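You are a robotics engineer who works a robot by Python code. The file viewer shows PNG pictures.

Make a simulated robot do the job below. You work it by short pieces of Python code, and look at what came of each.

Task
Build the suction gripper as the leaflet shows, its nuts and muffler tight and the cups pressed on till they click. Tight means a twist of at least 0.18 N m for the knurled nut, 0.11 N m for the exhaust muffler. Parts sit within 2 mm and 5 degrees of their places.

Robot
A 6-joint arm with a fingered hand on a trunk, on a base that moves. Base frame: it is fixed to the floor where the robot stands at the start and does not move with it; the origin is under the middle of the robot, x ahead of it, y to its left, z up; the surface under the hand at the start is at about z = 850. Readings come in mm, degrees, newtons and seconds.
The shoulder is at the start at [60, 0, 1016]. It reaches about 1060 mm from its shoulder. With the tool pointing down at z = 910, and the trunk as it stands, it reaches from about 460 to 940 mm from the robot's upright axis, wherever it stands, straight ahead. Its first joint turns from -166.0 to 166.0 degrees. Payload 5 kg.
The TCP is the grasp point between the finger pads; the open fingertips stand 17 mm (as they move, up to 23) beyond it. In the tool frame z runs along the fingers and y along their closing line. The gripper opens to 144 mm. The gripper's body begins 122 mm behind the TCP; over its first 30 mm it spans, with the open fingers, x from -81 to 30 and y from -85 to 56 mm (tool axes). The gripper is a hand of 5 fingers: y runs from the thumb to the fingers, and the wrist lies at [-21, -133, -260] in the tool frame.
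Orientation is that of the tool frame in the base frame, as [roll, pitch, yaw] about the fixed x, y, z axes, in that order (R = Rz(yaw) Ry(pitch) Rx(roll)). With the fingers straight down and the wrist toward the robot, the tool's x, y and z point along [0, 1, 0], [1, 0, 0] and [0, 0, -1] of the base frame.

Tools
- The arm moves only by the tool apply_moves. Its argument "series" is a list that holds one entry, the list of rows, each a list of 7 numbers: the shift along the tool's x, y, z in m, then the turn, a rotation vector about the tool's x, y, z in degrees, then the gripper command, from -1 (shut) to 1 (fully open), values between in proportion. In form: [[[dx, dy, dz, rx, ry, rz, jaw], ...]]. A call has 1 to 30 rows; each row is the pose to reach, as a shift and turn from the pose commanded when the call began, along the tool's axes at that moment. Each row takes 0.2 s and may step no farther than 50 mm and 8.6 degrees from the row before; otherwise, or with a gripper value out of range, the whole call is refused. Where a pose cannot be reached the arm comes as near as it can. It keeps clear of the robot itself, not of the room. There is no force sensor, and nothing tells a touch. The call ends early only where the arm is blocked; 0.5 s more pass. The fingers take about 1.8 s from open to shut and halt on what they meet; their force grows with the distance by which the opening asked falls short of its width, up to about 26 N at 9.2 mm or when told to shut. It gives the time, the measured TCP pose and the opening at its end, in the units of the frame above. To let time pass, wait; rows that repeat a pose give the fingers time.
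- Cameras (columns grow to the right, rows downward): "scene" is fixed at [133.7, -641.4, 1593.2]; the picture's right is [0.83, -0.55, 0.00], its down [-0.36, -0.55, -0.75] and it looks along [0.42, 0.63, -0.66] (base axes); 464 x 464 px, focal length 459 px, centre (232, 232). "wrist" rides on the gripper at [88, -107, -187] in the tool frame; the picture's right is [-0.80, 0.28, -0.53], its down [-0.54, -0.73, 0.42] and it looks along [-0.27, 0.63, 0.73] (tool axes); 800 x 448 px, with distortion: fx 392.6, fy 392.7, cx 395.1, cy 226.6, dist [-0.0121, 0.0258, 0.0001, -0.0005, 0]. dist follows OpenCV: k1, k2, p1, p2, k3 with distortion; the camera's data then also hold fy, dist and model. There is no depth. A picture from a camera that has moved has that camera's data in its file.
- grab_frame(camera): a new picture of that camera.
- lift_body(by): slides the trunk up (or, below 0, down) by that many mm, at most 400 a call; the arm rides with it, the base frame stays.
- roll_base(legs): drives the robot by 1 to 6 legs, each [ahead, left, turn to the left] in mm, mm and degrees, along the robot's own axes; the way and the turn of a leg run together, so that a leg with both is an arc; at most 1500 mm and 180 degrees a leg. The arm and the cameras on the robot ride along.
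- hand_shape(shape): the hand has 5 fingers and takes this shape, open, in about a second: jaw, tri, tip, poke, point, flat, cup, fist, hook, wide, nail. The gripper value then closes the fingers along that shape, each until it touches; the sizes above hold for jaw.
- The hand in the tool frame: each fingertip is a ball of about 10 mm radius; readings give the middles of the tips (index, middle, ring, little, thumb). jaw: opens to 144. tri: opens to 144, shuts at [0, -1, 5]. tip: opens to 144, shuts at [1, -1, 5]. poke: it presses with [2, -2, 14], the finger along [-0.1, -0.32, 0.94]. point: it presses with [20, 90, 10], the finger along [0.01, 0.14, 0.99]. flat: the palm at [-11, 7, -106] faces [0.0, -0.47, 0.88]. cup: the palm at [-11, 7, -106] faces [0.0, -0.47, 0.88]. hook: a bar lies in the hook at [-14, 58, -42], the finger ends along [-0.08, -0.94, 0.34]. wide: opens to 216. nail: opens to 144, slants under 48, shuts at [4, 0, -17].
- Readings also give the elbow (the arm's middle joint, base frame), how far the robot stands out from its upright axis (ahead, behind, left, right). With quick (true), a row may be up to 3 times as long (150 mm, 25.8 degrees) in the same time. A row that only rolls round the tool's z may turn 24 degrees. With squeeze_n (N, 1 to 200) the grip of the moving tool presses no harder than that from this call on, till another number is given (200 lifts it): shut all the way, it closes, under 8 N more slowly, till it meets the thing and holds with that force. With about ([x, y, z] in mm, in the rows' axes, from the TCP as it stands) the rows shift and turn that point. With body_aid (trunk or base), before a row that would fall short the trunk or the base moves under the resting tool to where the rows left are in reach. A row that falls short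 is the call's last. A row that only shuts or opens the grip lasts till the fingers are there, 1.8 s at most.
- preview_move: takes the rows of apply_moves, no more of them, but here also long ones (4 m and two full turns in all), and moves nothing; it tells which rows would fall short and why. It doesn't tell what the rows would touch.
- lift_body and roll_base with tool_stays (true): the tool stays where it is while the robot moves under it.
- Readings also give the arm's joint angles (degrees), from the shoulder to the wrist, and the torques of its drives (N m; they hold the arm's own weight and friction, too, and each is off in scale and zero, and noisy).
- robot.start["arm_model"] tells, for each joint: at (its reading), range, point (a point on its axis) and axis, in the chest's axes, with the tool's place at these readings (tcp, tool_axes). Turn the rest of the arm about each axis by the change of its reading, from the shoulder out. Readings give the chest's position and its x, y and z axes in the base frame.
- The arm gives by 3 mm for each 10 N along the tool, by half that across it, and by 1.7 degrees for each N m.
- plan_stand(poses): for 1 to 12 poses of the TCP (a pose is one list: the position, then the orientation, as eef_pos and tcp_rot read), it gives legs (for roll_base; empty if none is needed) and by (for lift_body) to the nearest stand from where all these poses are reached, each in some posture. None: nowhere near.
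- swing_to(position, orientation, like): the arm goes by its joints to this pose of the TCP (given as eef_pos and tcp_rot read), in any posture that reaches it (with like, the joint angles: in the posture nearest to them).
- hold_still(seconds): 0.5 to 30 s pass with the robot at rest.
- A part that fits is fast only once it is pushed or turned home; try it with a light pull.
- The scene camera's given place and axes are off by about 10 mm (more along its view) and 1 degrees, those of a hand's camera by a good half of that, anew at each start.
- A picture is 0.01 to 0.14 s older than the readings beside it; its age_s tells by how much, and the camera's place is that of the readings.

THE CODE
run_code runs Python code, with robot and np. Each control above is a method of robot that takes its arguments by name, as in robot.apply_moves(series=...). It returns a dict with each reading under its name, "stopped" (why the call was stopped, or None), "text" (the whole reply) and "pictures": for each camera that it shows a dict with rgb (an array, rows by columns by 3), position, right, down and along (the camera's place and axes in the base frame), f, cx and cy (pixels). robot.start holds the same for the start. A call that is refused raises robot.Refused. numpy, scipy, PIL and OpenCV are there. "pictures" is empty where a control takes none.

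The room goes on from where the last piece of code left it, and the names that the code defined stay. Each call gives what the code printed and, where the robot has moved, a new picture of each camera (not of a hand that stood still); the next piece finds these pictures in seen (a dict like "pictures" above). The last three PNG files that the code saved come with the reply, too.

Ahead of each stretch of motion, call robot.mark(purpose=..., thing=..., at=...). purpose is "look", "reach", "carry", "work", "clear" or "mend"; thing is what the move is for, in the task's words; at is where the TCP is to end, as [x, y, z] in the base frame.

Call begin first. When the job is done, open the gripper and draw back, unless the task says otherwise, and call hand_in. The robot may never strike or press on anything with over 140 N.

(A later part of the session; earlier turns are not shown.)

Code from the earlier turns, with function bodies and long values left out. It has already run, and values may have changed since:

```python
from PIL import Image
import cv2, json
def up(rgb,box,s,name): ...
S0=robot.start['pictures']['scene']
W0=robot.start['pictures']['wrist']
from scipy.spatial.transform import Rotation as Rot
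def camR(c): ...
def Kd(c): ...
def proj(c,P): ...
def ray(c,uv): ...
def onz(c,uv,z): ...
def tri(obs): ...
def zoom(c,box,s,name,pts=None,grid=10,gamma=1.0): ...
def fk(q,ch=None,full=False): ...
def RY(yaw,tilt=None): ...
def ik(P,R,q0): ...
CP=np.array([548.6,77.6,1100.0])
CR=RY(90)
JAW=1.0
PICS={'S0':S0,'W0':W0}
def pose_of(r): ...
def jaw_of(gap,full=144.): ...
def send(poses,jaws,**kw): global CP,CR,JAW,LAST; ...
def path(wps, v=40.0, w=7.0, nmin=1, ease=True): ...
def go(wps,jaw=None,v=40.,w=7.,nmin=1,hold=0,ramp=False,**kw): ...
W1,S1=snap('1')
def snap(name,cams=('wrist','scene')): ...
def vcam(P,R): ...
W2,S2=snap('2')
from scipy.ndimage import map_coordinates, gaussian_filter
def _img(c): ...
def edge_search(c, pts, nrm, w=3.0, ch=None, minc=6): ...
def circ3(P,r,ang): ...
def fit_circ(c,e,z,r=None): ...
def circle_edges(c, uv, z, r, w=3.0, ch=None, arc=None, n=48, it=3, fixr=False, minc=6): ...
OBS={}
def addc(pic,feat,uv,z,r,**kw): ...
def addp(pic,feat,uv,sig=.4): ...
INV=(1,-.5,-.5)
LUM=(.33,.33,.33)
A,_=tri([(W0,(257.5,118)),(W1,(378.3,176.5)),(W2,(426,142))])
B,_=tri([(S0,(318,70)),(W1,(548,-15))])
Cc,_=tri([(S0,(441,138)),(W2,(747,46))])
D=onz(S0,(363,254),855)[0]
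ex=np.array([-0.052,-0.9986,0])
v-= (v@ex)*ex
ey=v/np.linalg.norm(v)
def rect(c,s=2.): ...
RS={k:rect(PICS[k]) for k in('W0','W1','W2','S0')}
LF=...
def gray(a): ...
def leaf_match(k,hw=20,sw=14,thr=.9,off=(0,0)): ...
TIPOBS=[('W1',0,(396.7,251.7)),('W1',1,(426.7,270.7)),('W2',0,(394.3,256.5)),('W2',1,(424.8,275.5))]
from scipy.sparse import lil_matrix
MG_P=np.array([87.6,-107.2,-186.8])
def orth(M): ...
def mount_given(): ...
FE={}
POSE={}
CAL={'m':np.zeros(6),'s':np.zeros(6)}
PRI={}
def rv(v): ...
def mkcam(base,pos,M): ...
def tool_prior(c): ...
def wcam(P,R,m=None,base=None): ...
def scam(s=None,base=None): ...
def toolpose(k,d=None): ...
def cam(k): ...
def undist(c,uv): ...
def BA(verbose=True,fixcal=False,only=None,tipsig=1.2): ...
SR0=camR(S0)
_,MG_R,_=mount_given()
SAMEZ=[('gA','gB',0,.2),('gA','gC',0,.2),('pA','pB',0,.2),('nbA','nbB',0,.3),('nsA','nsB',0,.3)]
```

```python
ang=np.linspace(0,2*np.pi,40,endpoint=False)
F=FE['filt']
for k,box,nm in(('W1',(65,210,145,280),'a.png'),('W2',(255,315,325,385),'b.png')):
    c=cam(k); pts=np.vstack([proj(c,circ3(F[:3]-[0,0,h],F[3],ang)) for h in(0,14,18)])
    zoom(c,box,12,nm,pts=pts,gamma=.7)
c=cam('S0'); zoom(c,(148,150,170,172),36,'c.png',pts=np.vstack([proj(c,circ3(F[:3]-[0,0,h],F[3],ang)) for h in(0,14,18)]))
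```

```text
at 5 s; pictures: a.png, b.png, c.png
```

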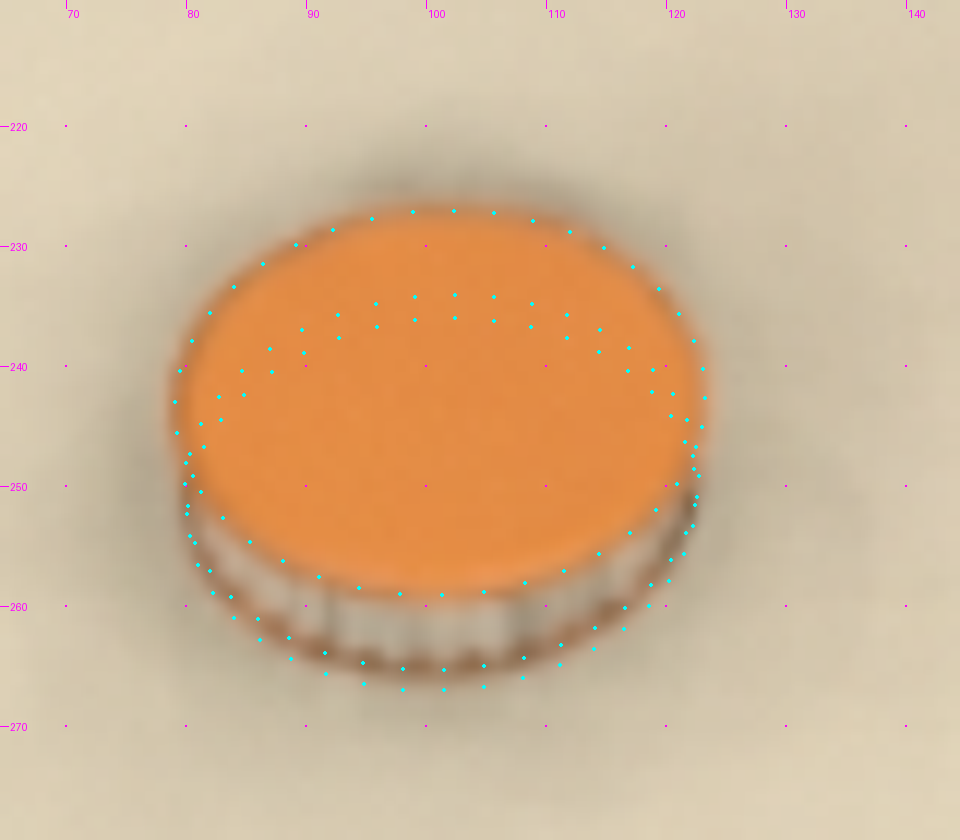

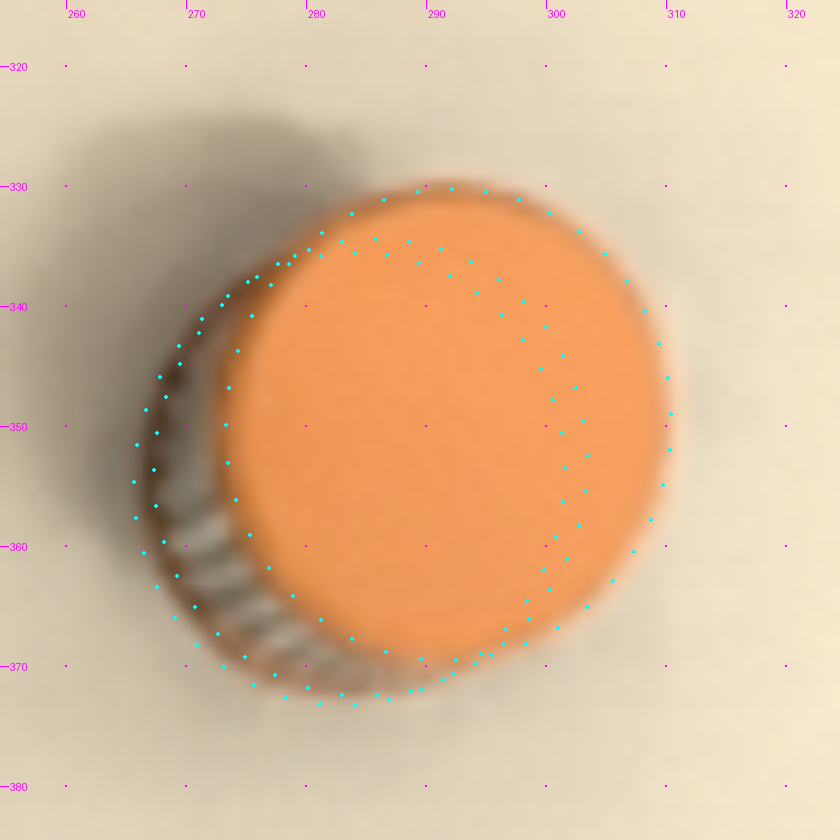

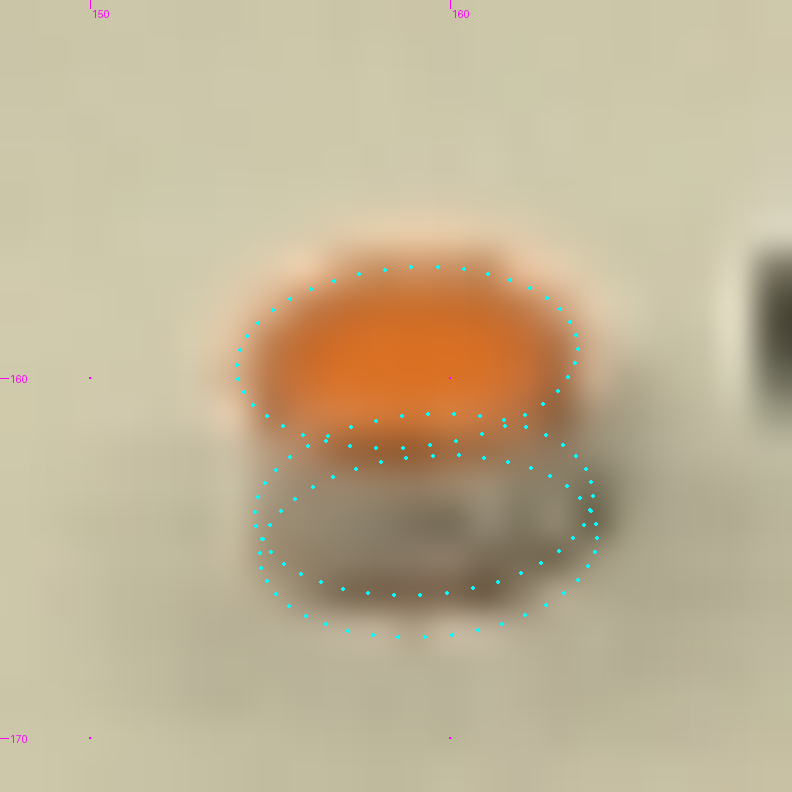

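```python
R=RY(62); Pf=FE['filt'][:3]-R@np.array([0,2,0])
r=go([([Pf[0],Pf[1],898],R)],v=30)
W3,S3=snap('3'); print(LAST['fingertips'])
c=cam('W3'); uv=proj(c,FE['filt'][:3])[0]
e=addc('W3','filt',uv,868,13.8,ch=(-.7,0,.7),arc=[(240,60)],w=4)
leaf_match('W3',sw=20)
zoom(W3,(330,230,460,400),7,'a.png',pts=np.vstack([e,uv]),gamma=.7)
```

```text
t 6.2 stop None pos [574.3 432.9 896.1] err [ 0.75 -0.19 -1.9 ] roterr [-0.05 -0.09  0.  ] gap 51.6
[[11.6, 36.2, 6.3], [-12.2, 35.5, 5.8], [-34.5, -10.5, -77.9], [-52.6, -11.6, -88.2], [0.2, -37.0, 3.9]]
W3 filt [573.79 430.64 868.  ] 13.67 n 24 sd 0.07 uv [372.53 321.48]
W3 leaflet matches 12
at 6 s; pictures: scene, wrist, a.png
```

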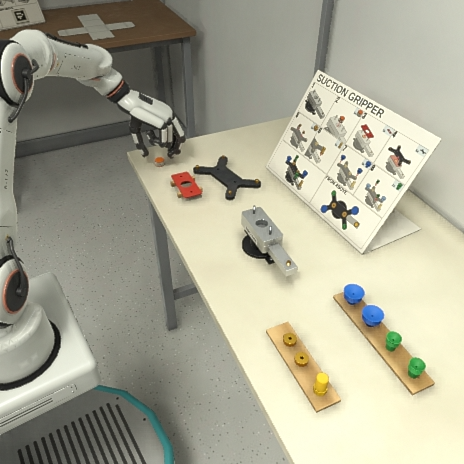

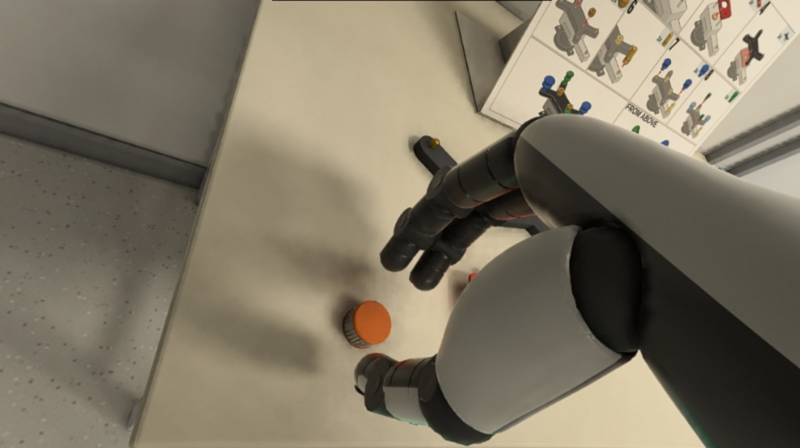

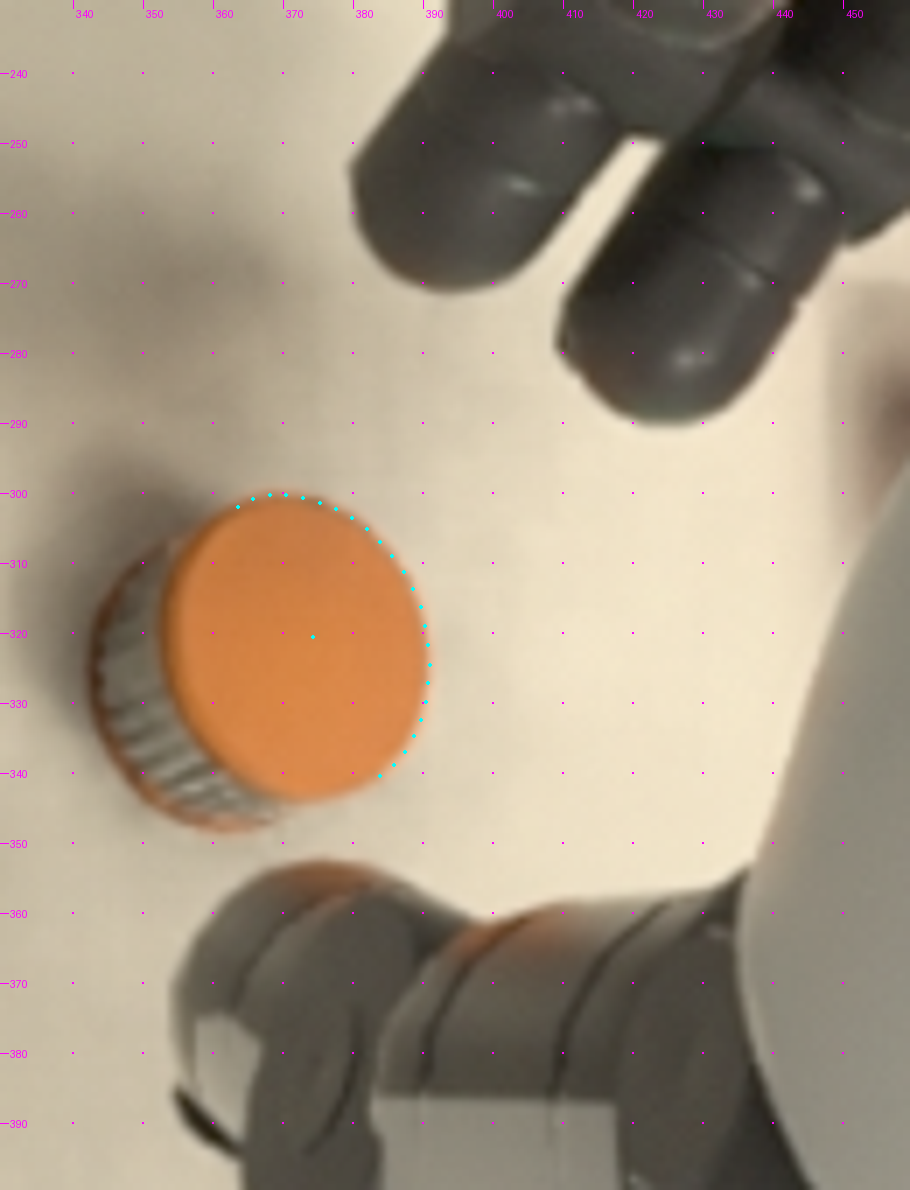

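```python
addp('W3','nsA',(437.3,142.5),1.0)
PRI['filt']={'z':(867,1.5)}
BA()
for k in('W0','W1','W2','W3'):
    c=PICS[k]; P,R=toolpose(k); p1,R1=pose_of(c['rd']); R2=camR(c).T@MG_R; p2=c['position']-R2@MG_P
    print(k,'est-cmd',P-c['cmd'][0],'read-cmd',p1-c['cmd'][0],'pic-cmd',p2-c['cmd'][0],'rot est',Rot.from_matrix(R@c['cmd'][1].T).as_rotvec(degrees=True),'read',Rot.from_matrix(R1@c['cmd'][1].T).as_rotvec(degrees=True),'pic',Rot.from_matrix(R2@c['cmd'][1].T).as_rotvec(degrees=True))
P,R=toolpose('W3'); print(R.T@(FE['filt'][:3]-P))
```

```text
mount [ 3.09 -1.06  0.43  0.1  -0.42 -0.17] sd [1.1  1.39 1.46 0.19 0.14 0.16]
scene [ -2.36 -12.38  -2.91  -0.17  -0.4    1.12] sd [3.56 3.56 4.11 0.18 0.23 0.19] chi2 43.0
W0 [-0.17  0.08  0.12 -0.01 -0.03 -0.01]
W1 [ 0.09 -0.13 -0.24 -0.    0.01  0.  ]
W2 [-0.06  0.26 -0.37 -0.01  0.06 -0.  ]
W3 [ 0.14 -0.18  0.53  0.01 -0.03  0.02]
filt [574.96 432.43 867.    13.78] sd [0.81 1.09 1.14]
gA [589.33 322.32 867.13   3.28] sd [0.88 0.97 1.15]
gB [578.32 243.09 867.17   3.32] sd [0.98 0.92 1.17]
gC [583.67 282.73 867.06  15.17] sd [0.93 0.94 1.16]
hole [623.23 -14.98 920.08  14.22] sd [1.39 0.96 1.46]
nbA [651.67 340.57 870.26   0.  ] sd [1.12 1.05 1.79]
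nbB [756.27 192.61 870.24   0.  ] sd [1.66 1.13 1.8 ]
nsA [742.48 347.69 870.84   0.  ] sd [0.95 0.99 1.44]
nsB [664.05 184.98 870.82   0.  ] sd [1.16 0.98 1.46]
pA [699.91 306.13 862.58   3.27] sd [0.91 0.91 1.39]
pB [706.48 226.54 862.59   3.16] sd [1.02 0.87 1.39]
big []
W0 est-cmd [-0.29 -0.44 -0.83] read-cmd [0.5 0.3 0.1] pic-cmd [-0.74 -1.35 -1.99] rot est [-0.1   0.1  -0.01] read [-0.1  0.1 -0. ] pic [-0.08  0.17 -0.  ]
W1 est-cmd [-1.12 -0.43 -0.63] read-cmd [-0.8  0.2  0.3] pic-cmd [-1.63 -0.81 -1.08] rot est [-0.12  0.14 -0.  ] read [-0.2  0.2 -0. ] pic [-0.03  0.06 -0.01]
W2 est-cmd [-0.28 -1.43 -0.12] read-cmd [-0.1 -1.4 -0.3] pic-cmd [-0.34 -1.98  0.8 ] rot est [-0.04  0.   -0.1 ] read [ 0.04 -0.14 -0.1 ] pic [-0.1   0.02 -0.09]
W3 est-cmd [ 0.19 -1.41 -1.77] read-cmd [ 0.75 -0.19 -1.9 ] pic-cmd [-0.64 -2.26 -2.7 ] rot est [-0.1  -0.08  0.  ] read [-0.05 -0.09  0.  ] pic [-0.18 -0.01 -0.02]
[ 1.26  0.67 29.23]
at 6 s; pictures: none, as the robot has not moved
```

```python
Pg=CP+CR@np.array([1.2,-1.2,25.0])
r=go([(Pg,CR)],jaw=jaw_of(40),v=12,nmin=3)
r=send([(CP,CR)],[-1],squeeze_n=10)
print(r['fingertips'])
W4,S4=snap('4')
zoom(W4,(350,250,460,380),8,'a.png',gamma=.7)
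```

```text
t 7.2 stop None pos [574.6 433.6 872.7] err [ 1.55 -1.12 -0.3 ] roterr [-0.05 -0.09  0.  ] gap 37.8
t 8.7 stop None pos [574.6 433.6 873. ] err [ 1.55 -1.12  0.  ] roterr [ 0.04 -0.14 -0.  ] gap 20.7
[[11.9, 19.2, 5.3], [-11.7, 20.1, 5.0], [-35.2, -9.5, -84.2], [-51.9, -10.0, -94.4], [-0.6, -21.1, 4.5]]
at 9 s; pictures: scene, wrist, a.png
```

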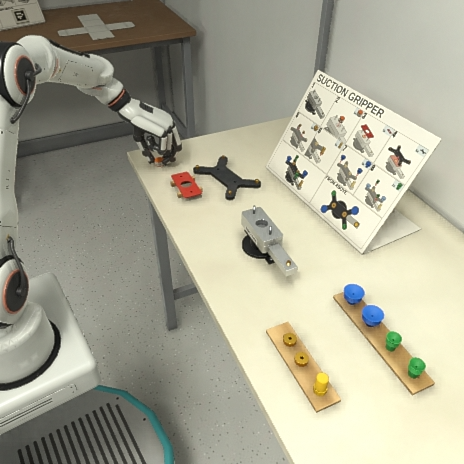

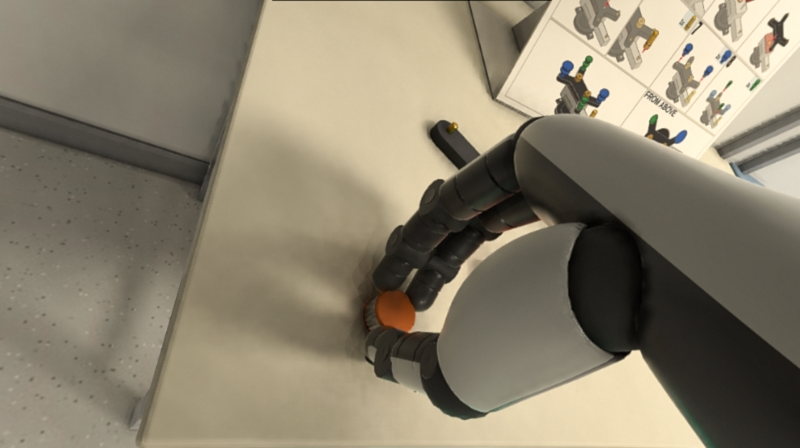

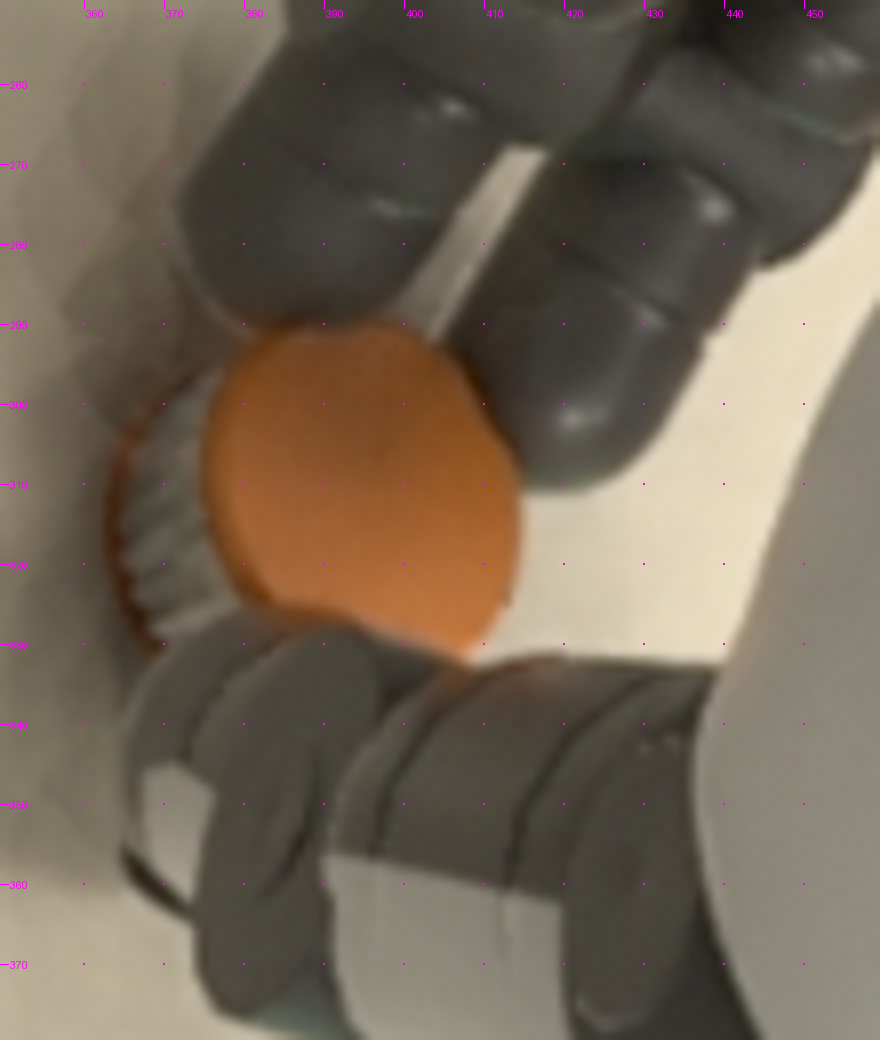

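```python
leaf_match('W4',sw=20)
H=FE['hole'][:3]
robot.mark(purpose='carry',thing='filter',at=[H[0],H[1],936])
r=go([(CP+[0,-5,45],CR),([585,330,975],RY(72)),([H[0]-3,H[1]+10,1000],RY(105))],v=40)
W5,S5=snap('5'); print(r['fingertips'])
c=cam('W5')
zoom(W5,(230,230,460,420),6,'a.png',gamma=.8,pts=proj(c,circ3(H,14.2,ang)))
```

```text
W4 leaflet matches 11
t 12.8 stop None pos [620.4  -6.2 998.9] err [ 0.17 -1.22 -1.1 ] roterr [ 0.17  0.15 -0.2 ] gap 0.1
[[13.4, 5.5, 6.1], [-13.0, 5.9, 3.5], [-36.0, -6.1, -92.9], [-52.5, -7.1, -100.3], [0.2, -5.8, 2.9]]
at 13 s; pictures: scene, wrist, a.png
```

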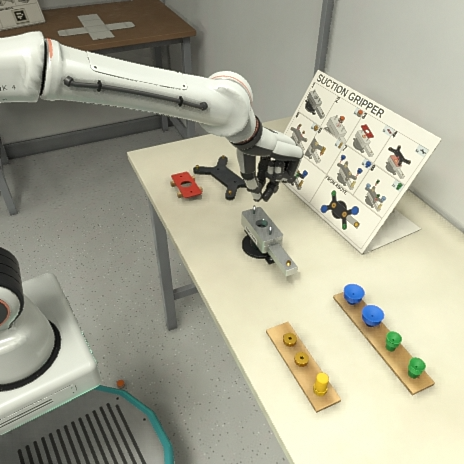

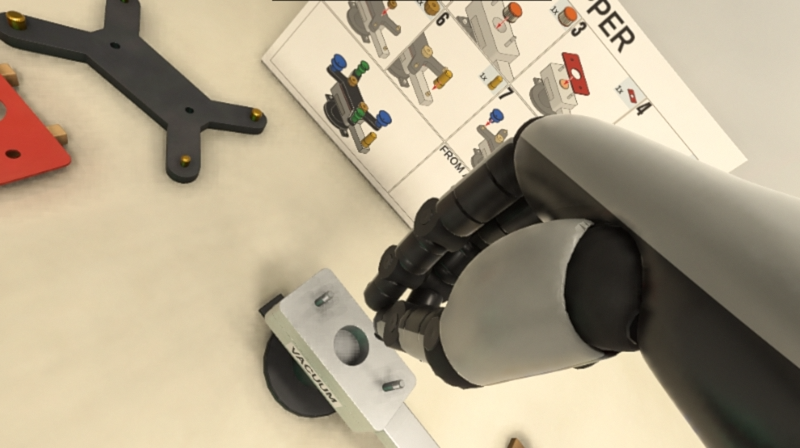

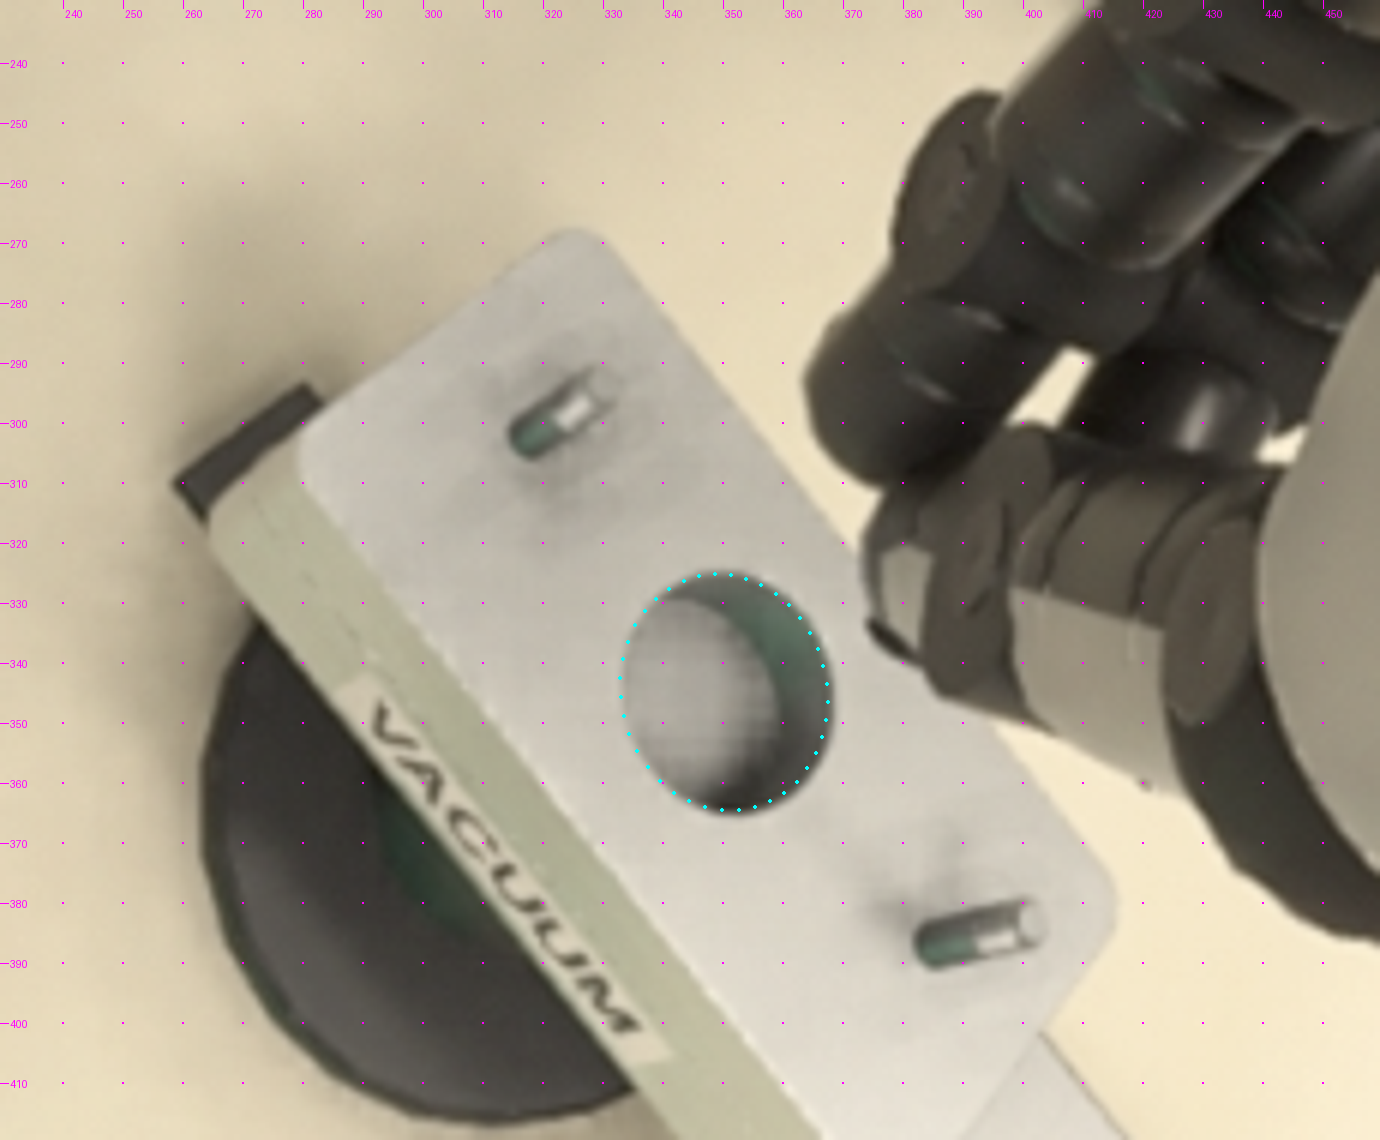

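```python
cs=cam('S5')
print(onz(cs,(121,383.5),8),onz(cs,(121,383.5),100),onz(cs,(121,383.5),200))
zoom(S5,(0,250,240,464),5,'a.png',grid=20,gamma=.8)
zoom(S5,(105,368,137,400),24,'b.png')
leaf_match('W5',sw=20)
addc('W5','hole',(350,345),920,14.3,ch=LUM,arc=[(240,100)])
c=cam('W5')
for f,z,r_,ch in(('pA',862.6,3.2,LUM),('pB',862.6,3.2,LUM),('gB',867,3.3,(1,0,0))): addc('W5',f,proj(c,FE[f][:3])[0],z,r_,w=3,ch=ch)
BA()
c=cam('W4'); P,R=toolpose('W4')
e,Pc,rr,sd=circle_edges(c,(395,310),866.5,13.7,arc=[(0,50),(170,215)],fixr=True,ch=(-.7,0,.7)); print(Pc,R.T@(Pc-P),R.T@(FE['filt'][:3]-P))
tips=P+np.array(W4['rd']['fingertips'])@R.T
zoom(W4,(350,250,460,380),8,'c.png',gamma=.7,pts=np.vstack([proj(c,circ3(FE['filt'][:3],13.75,ang)),proj(c,circ3(FE['filt'][:3]-[0,0,16],13.75,ang)),proj(c,tips)]))
```

```text
[[290.12 359.28   8.  ]] [[280.89 300.37 100.  ]] [[270.86 236.35 200.  ]]
W5 leaflet matches 13
W5 hole [625.03 -16.94 920.  ] 14.63 n 30 sd 0.06 uv [351.24 344.72]
W5 pA [704.08 307.82 862.6 ] 3.46 n 45 sd 0.05 uv [114.73  45.12]
W5 pB [710.09 226.83 862.6 ] 3.42 n 44 sd 0.05 uv [189.04 109.87]
W5 gB [580.96 244.3  867.  ] 3.47 n 48 sd 0.06 uv [ 12.58 153.59]
mount [ 3.28 -0.78  0.81  0.09 -0.49 -0.13] sd [1.04 1.14 1.4  0.13 0.11 0.12]
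scene [ -2.02 -13.37  -2.79  -0.17  -0.41   1.14] sd [3.36 3.06 3.58 0.15 0.16 0.15] chi2 53.1
W0 [-0.21  0.08  0.48  0.   -0.03  0.01]
W1 [ 0.14 -0.1  -0.15  0.    0.    0.01]
W2 [ 0.16  0.36 -0.32  0.    0.04  0.01]
W3 [ 0.34 -0.1   0.58  0.03 -0.03  0.03]
W4 [-0.42 -0.31 -0.11 -0.    0.02 -0.06]
W5 [-0.    0.1  -0.35 -0.05 -0.02  0.01]
filt [575.38 432.18 866.67  13.77] sd [0.75 1.02 1.09]
gA [589.7  322.06 866.92   3.28] sd [0.82 0.9  1.1 ]
gB [578.68 242.84 866.98   3.37] sd [0.9  0.85 1.11]
gC [584.04 282.46 866.84  15.18] sd [0.86 0.87 1.11]
hole [623.67 -15.51 919.87  14.42] sd [1.19 0.73 1.29]
nbA [652.05 340.28 870.05   0.  ] sd [1.07 0.98 1.7 ]
nbB [756.73 192.25 870.03   0.  ] sd [1.52 0.98 1.72]
nsA [742.9  347.38 870.6    0.  ] sd [0.87 0.86 1.3 ]
nsB [664.46 184.64 870.58   0.  ] sd [1.06 0.87 1.32]
pA [700.3  305.83 862.38   3.34] sd [0.78 0.8  1.2 ]
pB [706.9  226.18 862.38   3.26] sd [0.85 0.73 1.2 ]
big []
[575.18 431.61 866.5 ] [-0.76  1.99  5.86] [-0.16  1.9   5.69]
at 13 s; pictures: a.png, b.png, c.png
```

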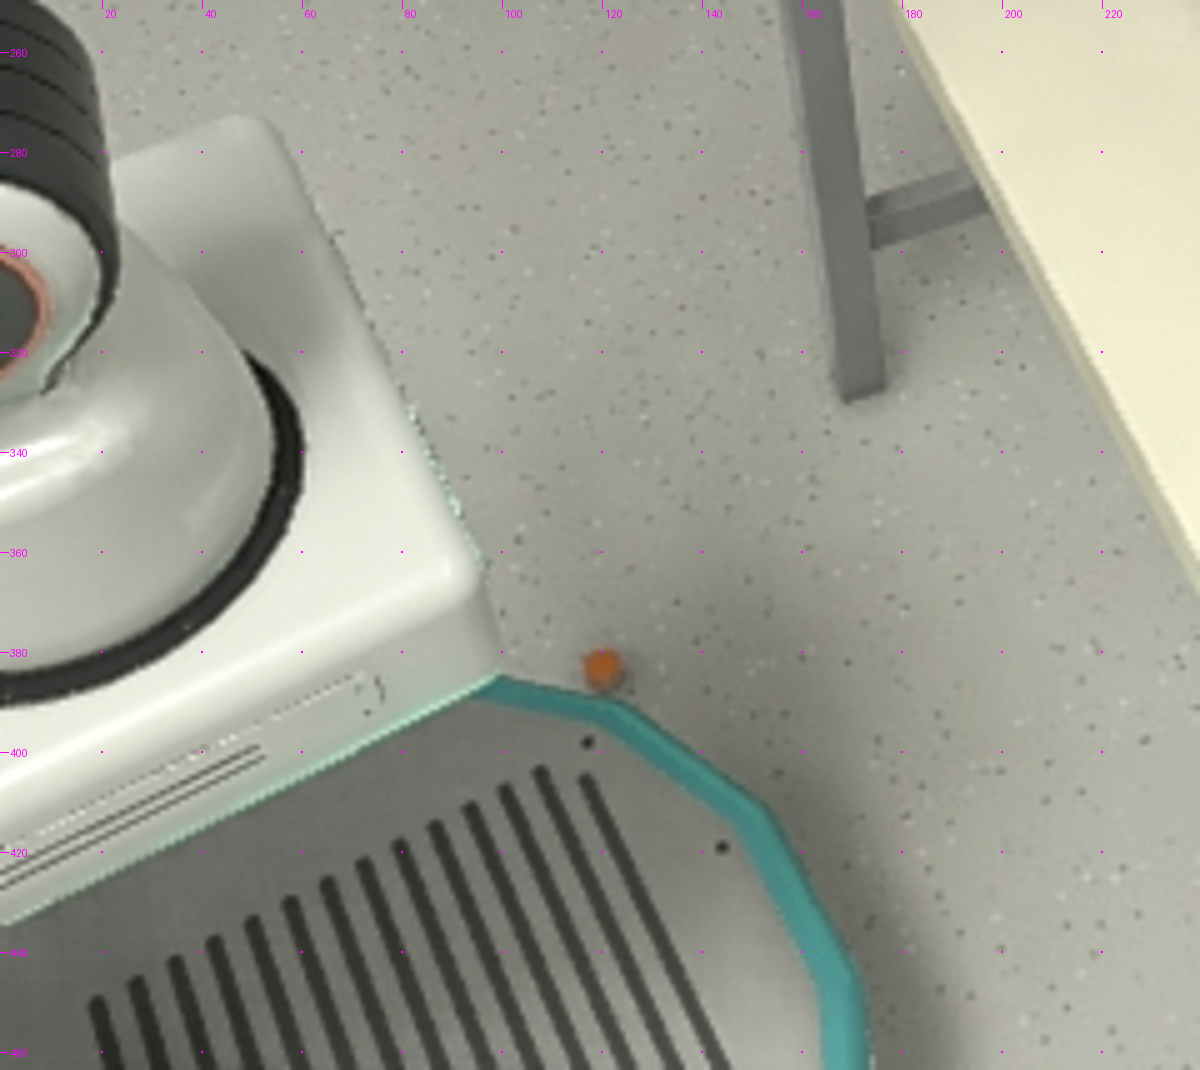

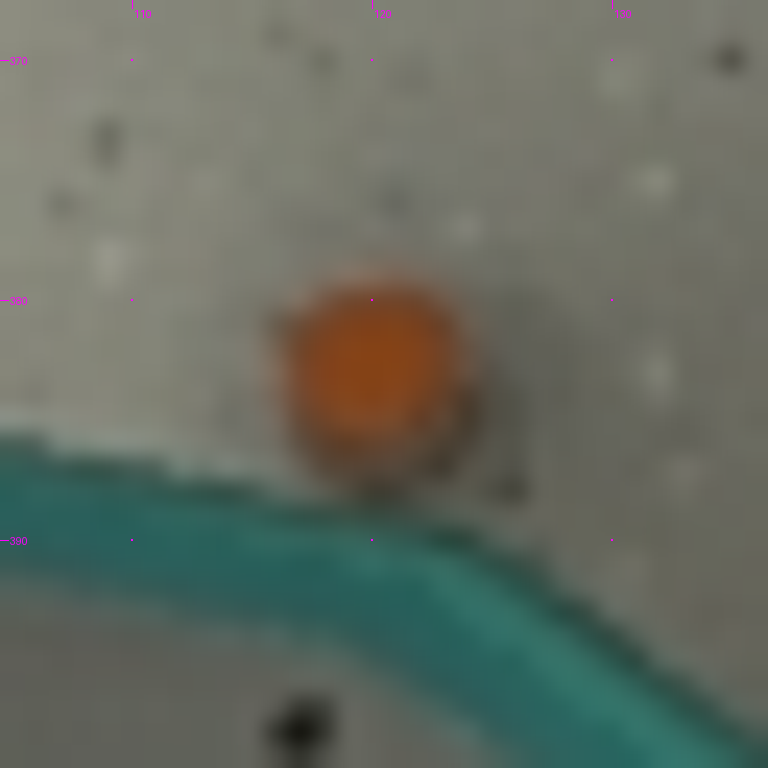

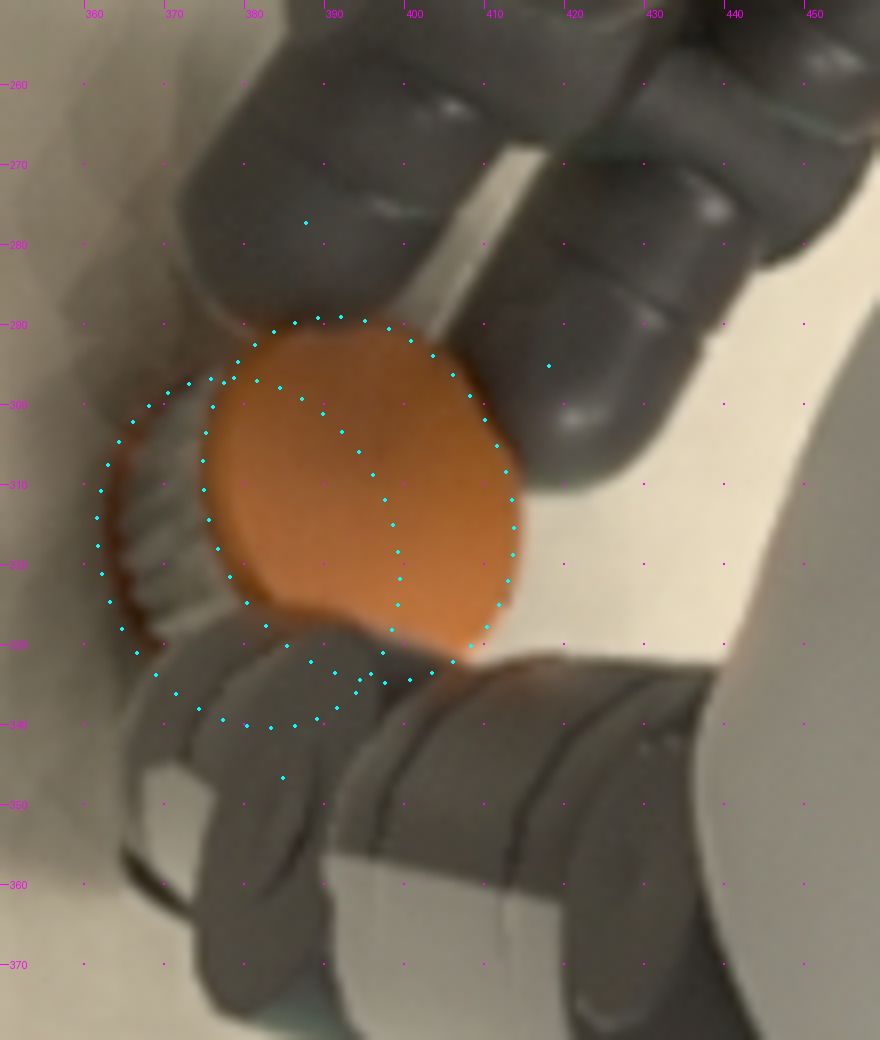

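```python
S6,=snap('6',cams=('scene',))
zoom(S6,(105,368,137,400),16,'b.png')
cs=cam('S6')
print('filter',onz(cs,(120,382.7),16))
for z in(150,200,250,300,350): 
    Q=onz(cs,[(122,390),(152,410),(171,445),(100,385)],z); print(z,np.linalg.norm(Q[:,:2],axis=1))
print('table edge',onz(cs,[(127,152),(180,250),(240,366),(292,462)],851)); print('leg foot',onz(cs,[(168,330),(177,327)],0))
for yaw in(30,60,90,120):
    print(yaw,robot.plan_stand(poses=[[290,359,22,180,0,yaw],[290,359,200,180,0,yaw]])['text'])
```

```text
filter [[287.63 358.37  16.  ]]
150 [362.62 347.71 327.03 368.22]
200 [338.82 332.73 322.04 339.94]
250 [316.37 319.47 318.67 312.66]
300 [295.58 308.16 316.98 286.64]
350 [276.82 299.01 316.98 262.28]
table edge [[ 520.73  545.56  851.  ]
 [ 455.09   70.72  851.  ]
 [ 404.16 -264.19  851.  ]
 [ 379.25 -450.3   851.  ]]
leg foot [[554.94 493.21   0.  ]
 [594.37 486.93   0.  ]]
30 legs: []
by: -400.0
60 legs: []
by: -300.0
90 legs: []
by: -300.0
120 legs: [[0.0, -75.0, 0.0]]
by: -300.0
at 13 s; pictures: scene, wrist, b.png
```

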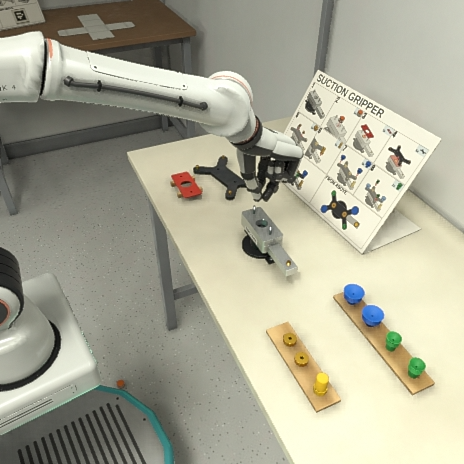

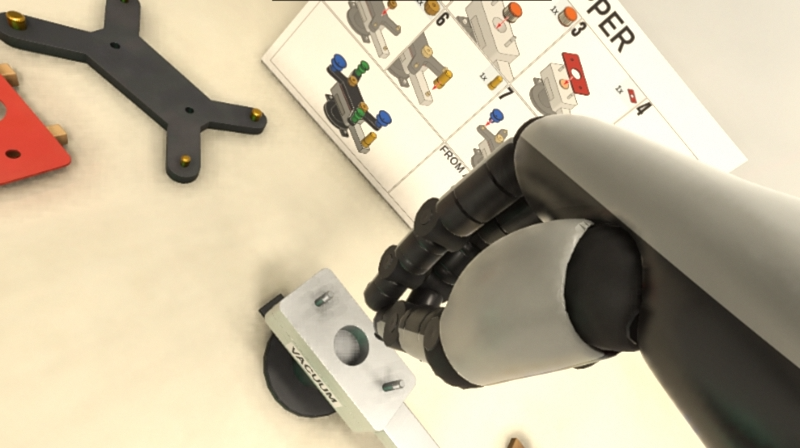

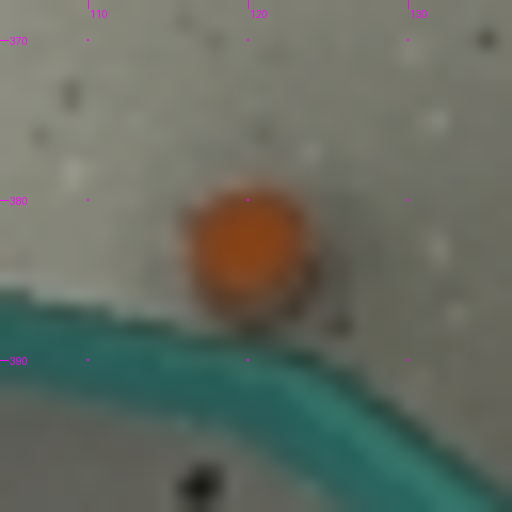

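```python
def ik_path(poses,q,dz=0,show=True):
    for P,R in poses:
        q,e=ik(np.array(P,float)-[0,0,dz],R,q); _,_,pts,_=fk(q,full=True)
        if show: print(np.array(P).round(0),q.round(0),round(e,1),'elbow',(pts[3]+[0,0,dz]).round(0),'wrist',(pts[5]+[0,0,dz]).round(0))
    return q
def rows_of(poses,j=None):
    return [[[float(x) for x in [*(CR.T@(np.array(P)-CP)/1000),*Rot.from_matrix(CR.T@R).as_rotvec(degrees=True),JAW if j is None else j]] for P,R in poses]]
wp=[([480,250,1010],RY(95)),([290,440,960],RY(75))]
ps=path(wp); q=ik_path(ps[::3]+ps[-1:],LAST['joint angles'])
print(robot.preview_move(series=rows_of(ps))['text'])
q=ik_path([([290,440-80*t,560-540*t],RY(75)) for t in np.linspace(0,1,7)],q,dz=-400)
```

```text
[ 607.   19. 1001.] [  5.  -2.   0. 113.   9.  41. -42.] 0.0 elbow [  87.   -2. 1370.] wrist [ 483.  -34. 1261.]
[ 564.   97. 1004.] [ -8.  -9.   0. 120.  -6.  38. -16.] 0.0 elbow [  43.   -2. 1371.] wrist [ 437.   51. 1264.]
[ 512.  191. 1008.] [-25. -13.   0. 123. -29.  42.  19.] 0.0 elbow [  22.  -18. 1369.] wrist [ 383.  153. 1268.]
[ 446.  284. 1001.] [-46. -12.   0. 123. -50.  55.  49.] 0.0 elbow [  35.  -25. 1369.] wrist [ 313.  260. 1261.]
[371. 359. 981.] [-63.  -6.   0. 120. -60.  70.  70.] 0.0 elbow [  61.    3. 1371.] wrist [ 236.  353. 1241.]
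[309. 421. 965.] [-75.   3.   0. 113. -63.  81.  81.] 0.0 elbow [  75.   56. 1367.] wrist [ 174.  430. 1225.]
[290. 440. 960.] [-78.   6.   0. 110. -64.  85.  84.] 0.0 elbow [  76.   76. 1363.] wrist [ 156.  454. 1220.]
every row is in reach
fingertips at the last pose, as now bent (base frame): [[299.0, 450.0, 954.0], [292.0, 425.0, 956.0], [274.0, 406.0, 1053.0], [269.0, 391.0, 1060.0], [284.0, 441.0, 957.0]]
[290. 440. 560.] [-78.   6.   0. 110. -64.  85.  84.] 0.0 elbow [ 76.  76. 963.] wrist [156. 454. 820.]
[290. 427. 470.] [-78.  11.   0. 118. -63.  73.  97.] 0.0 elbow [ 82. 103. 955.] wrist [156. 441. 730.]
[290. 413. 380.] [-77.  19.   0. 123. -66.  61. 112.] 0.0 elbow [ 93. 149. 937.] wrist [156. 427. 640.]
[290. 400. 290.] [-77.  30.   0. 124. -72.  52. 128.] 0.0 elbow [107. 206. 902.] wrist [156. 414. 550.]
[290. 387. 200.] [-77.  43.   0. 122. -82.  46. 145.] 0.0 elbow [123. 263. 847.] wrist [156. 401. 460.]
[290. 373. 110.] [-76.  57.   0. 117. -93.  44. 159.] 0.0 elbow [136. 310. 774.] wrist [156. 387. 370.]
[290. 360.  20.] [ -76.   71.    0.  109. -101.   43.  169.] 0.0 elbow [146. 338. 691.] wrist [156. 374. 280.]
at 13 s; pictures: scene, wrist
```

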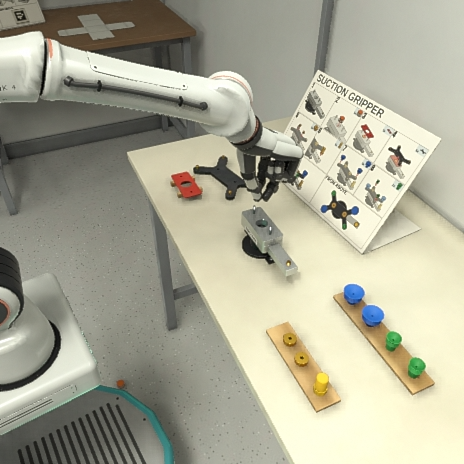

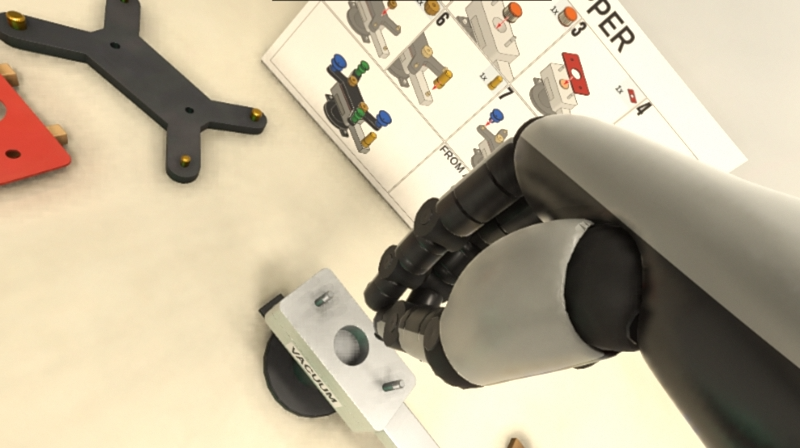

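```python
for yaw in(15,30,45,60,75,90,105):
    print(yaw,end=' '); ik_path([([288,358,18],RY(yaw))],q,dz=-400)
```

```text
15 [288 358  18] [-70.  77.   0.  86. -42.  61. 151.] 0.0 elbow [180. 333. 659.] wrist [233. 481. 278.]
30 [288 358  18] [-73.  75.   0.  92. -52.  55. 152.] 0.0 elbow [164. 337. 669.] wrist [203. 463. 278.]
45 [288 358  18] [-75.  74.   0.  97. -64.  49. 156.] 0.0 elbow [152. 339. 677.] wrist [179. 437. 278.]
60 [288 358  18] [-76.  72.   0. 103. -80.  45. 162.] 0.0 elbow [145. 339. 684.] wrist [162. 406. 278.]
75 [288 358  18] [ -76.   72.    0.  109. -101.   43.  170.] 0.0 elbow [145. 338. 689.] wrist [154. 372. 278.]
90 [288 358  18] [ -74.   72.    0.  114. -124.   45.  176.] 0.0 elbow [154. 335. 690.] wrist [155. 337. 278.]
105 [288 358  18] [ -71.   72.    0.  118. -146.   50.  178.] 0.0 elbow [174. 330. 689.] wrist [165. 303. 278.]
at 13 s; pictures: none, as the robot has not moved
```

```python
robot.mark(purpose='mend',thing='filter',at=[288,358,18])
r=go([([490,250,1010],RY(88)),([290,430,950],RY(55))],jaw=jaw_of(50),v=42)
def lift(by,**kw):
    global CP,LAST
    r=robot.lift_body(by=by,**kw); LAST=r; p,R=pose_of(r)
    if not kw: CP=CP+[0,0,by]
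    print('lift',r['stopped'],p,p-CP,r['trunk travel left (down, up)']); return r
if r['stopped'] is None:
    r=lift(-400)
    if r['stopped'] is None:
        ps=path([([290,375,130],RY(50))],v=42)
        pv=robot.preview_move(series=rows_of(ps))['text']; print(pv)
        if 'every row is in reach' in pv:
            r=send(ps,[JAW]*len(ps)); W7,S7=snap('7'); print(r['text'])
```

```text
t 17.3 stop None pos [289.3 428.9 950.7] err [-0.7 -1.1  0.7] roterr [0.2  0.11 0.1 ] gap 49.4
lift None [289.1 427.5 550.9] [-0.9 -2.5  0.9] [-25.0, 565.0]
every row is in reach
fingertips at the last pose, as now bent (base frame): [[323.0, 361.0, 126.0], [307.0, 342.0, 125.0], [258.0, 354.0, 209.0], [246.0, 343.0, 219.0], [261.0, 397.0, 127.0]]
t 26.5 stop None pos [287.8 375.1 131.7] err [-2.2  0.1  1.7] roterr [-0.22  0.05  0.2 ] gap 49.4
time: 26.5
eef_pos: [287.8, 375.1, 131.7]
tcp_rot: [179.9, 0.2, 50.2]
finger_gap: 49.4
shape: tri
fingertips: [[11.6, 34.7, 5.3], [-12.1, 34.5, 6.2], [-33.8, -9.5, -77.9], [-51.0, -12.2, -88.8], [0.0, -36.2, 3.6]]
joint angles: [-75.9, 56.8, 0.0, 108.7, -63.9, 52.5, 147.4]
joint torques: [-0.21, -27.58, 0.03, -5.28, -0.5, 1.71, 0.13]
elbow: [135.1, 308.3, 781.3]
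joints allow a turn about the tool's z of: [110.0, -70.0]
trunk travel left (down, up): [-25.0, 565.0]
robot x, y, heading: [-1.8, 0.5, -0.2]
stands out: [359.0, 319.0, 542.0, 319.0]
chest position: [0.9, 1.8, 619.1]
chest axes: [[1.0, 0.0, -0.0001], [0.0, 1.0, -0.0019], [0.0001, 0.0019, 1.0]]
at 27 s; pictures: scene, wrist
```

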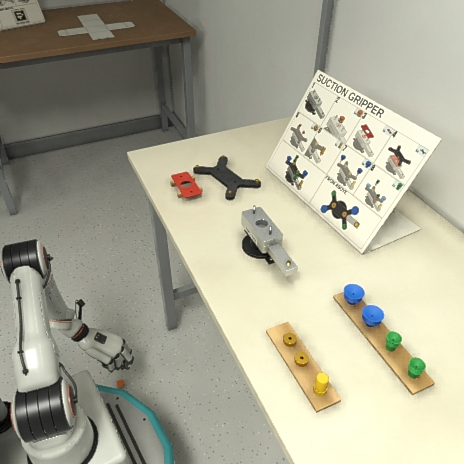

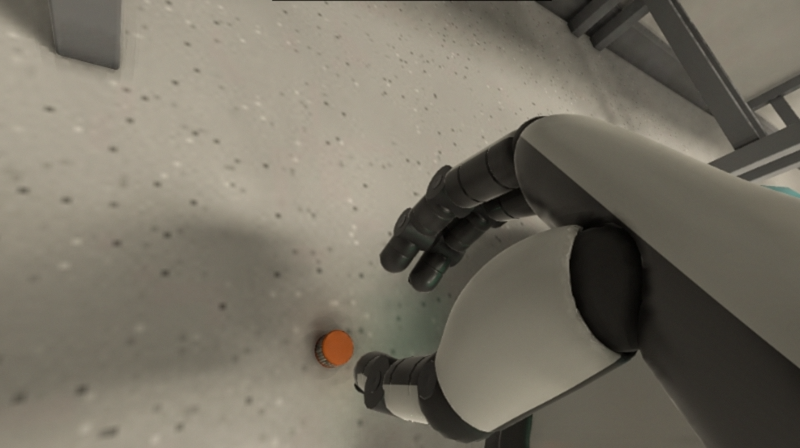

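```python
c=cam('W7')
e,Pc,rr,sd=circle_edges(c,(338.5,347.5),16,13.7,ch=(-1,.3,.7),arc=[(240,70)]); print(Pc,rr,sd)
for z in (12,14,16,18,20): print(z,fit_circ(c,e,z)[:2])
zoom(W7,(305,320,370,380),14,'a.png',gamma=.6,pts=np.vstack([e,proj(c,circ3(Pc-[0,0,16],rr,ang))]))
zoom(W2,(258,318,323,378),14,'b.png',gamma=.8)
```

```text
[285.83 358.37  16.  ] 13.703406379613352 0.06225436298139852
12 (array([286.13, 356.29,  12.  ]), np.float64(13.885757666844176))
14 (array([285.98, 357.33,  14.  ]), np.float64(13.794581951384423))
16 (array([285.83, 358.37,  16.  ]), np.float64(13.703406379613352))
18 (array([285.69, 359.4 ,  18.  ]), np.float64(13.612230952666831))
20 (array([285.54, 360.44,  20.  ]), np.float64(13.521055671649348))
at 27 s; pictures: a.png, b.png
```

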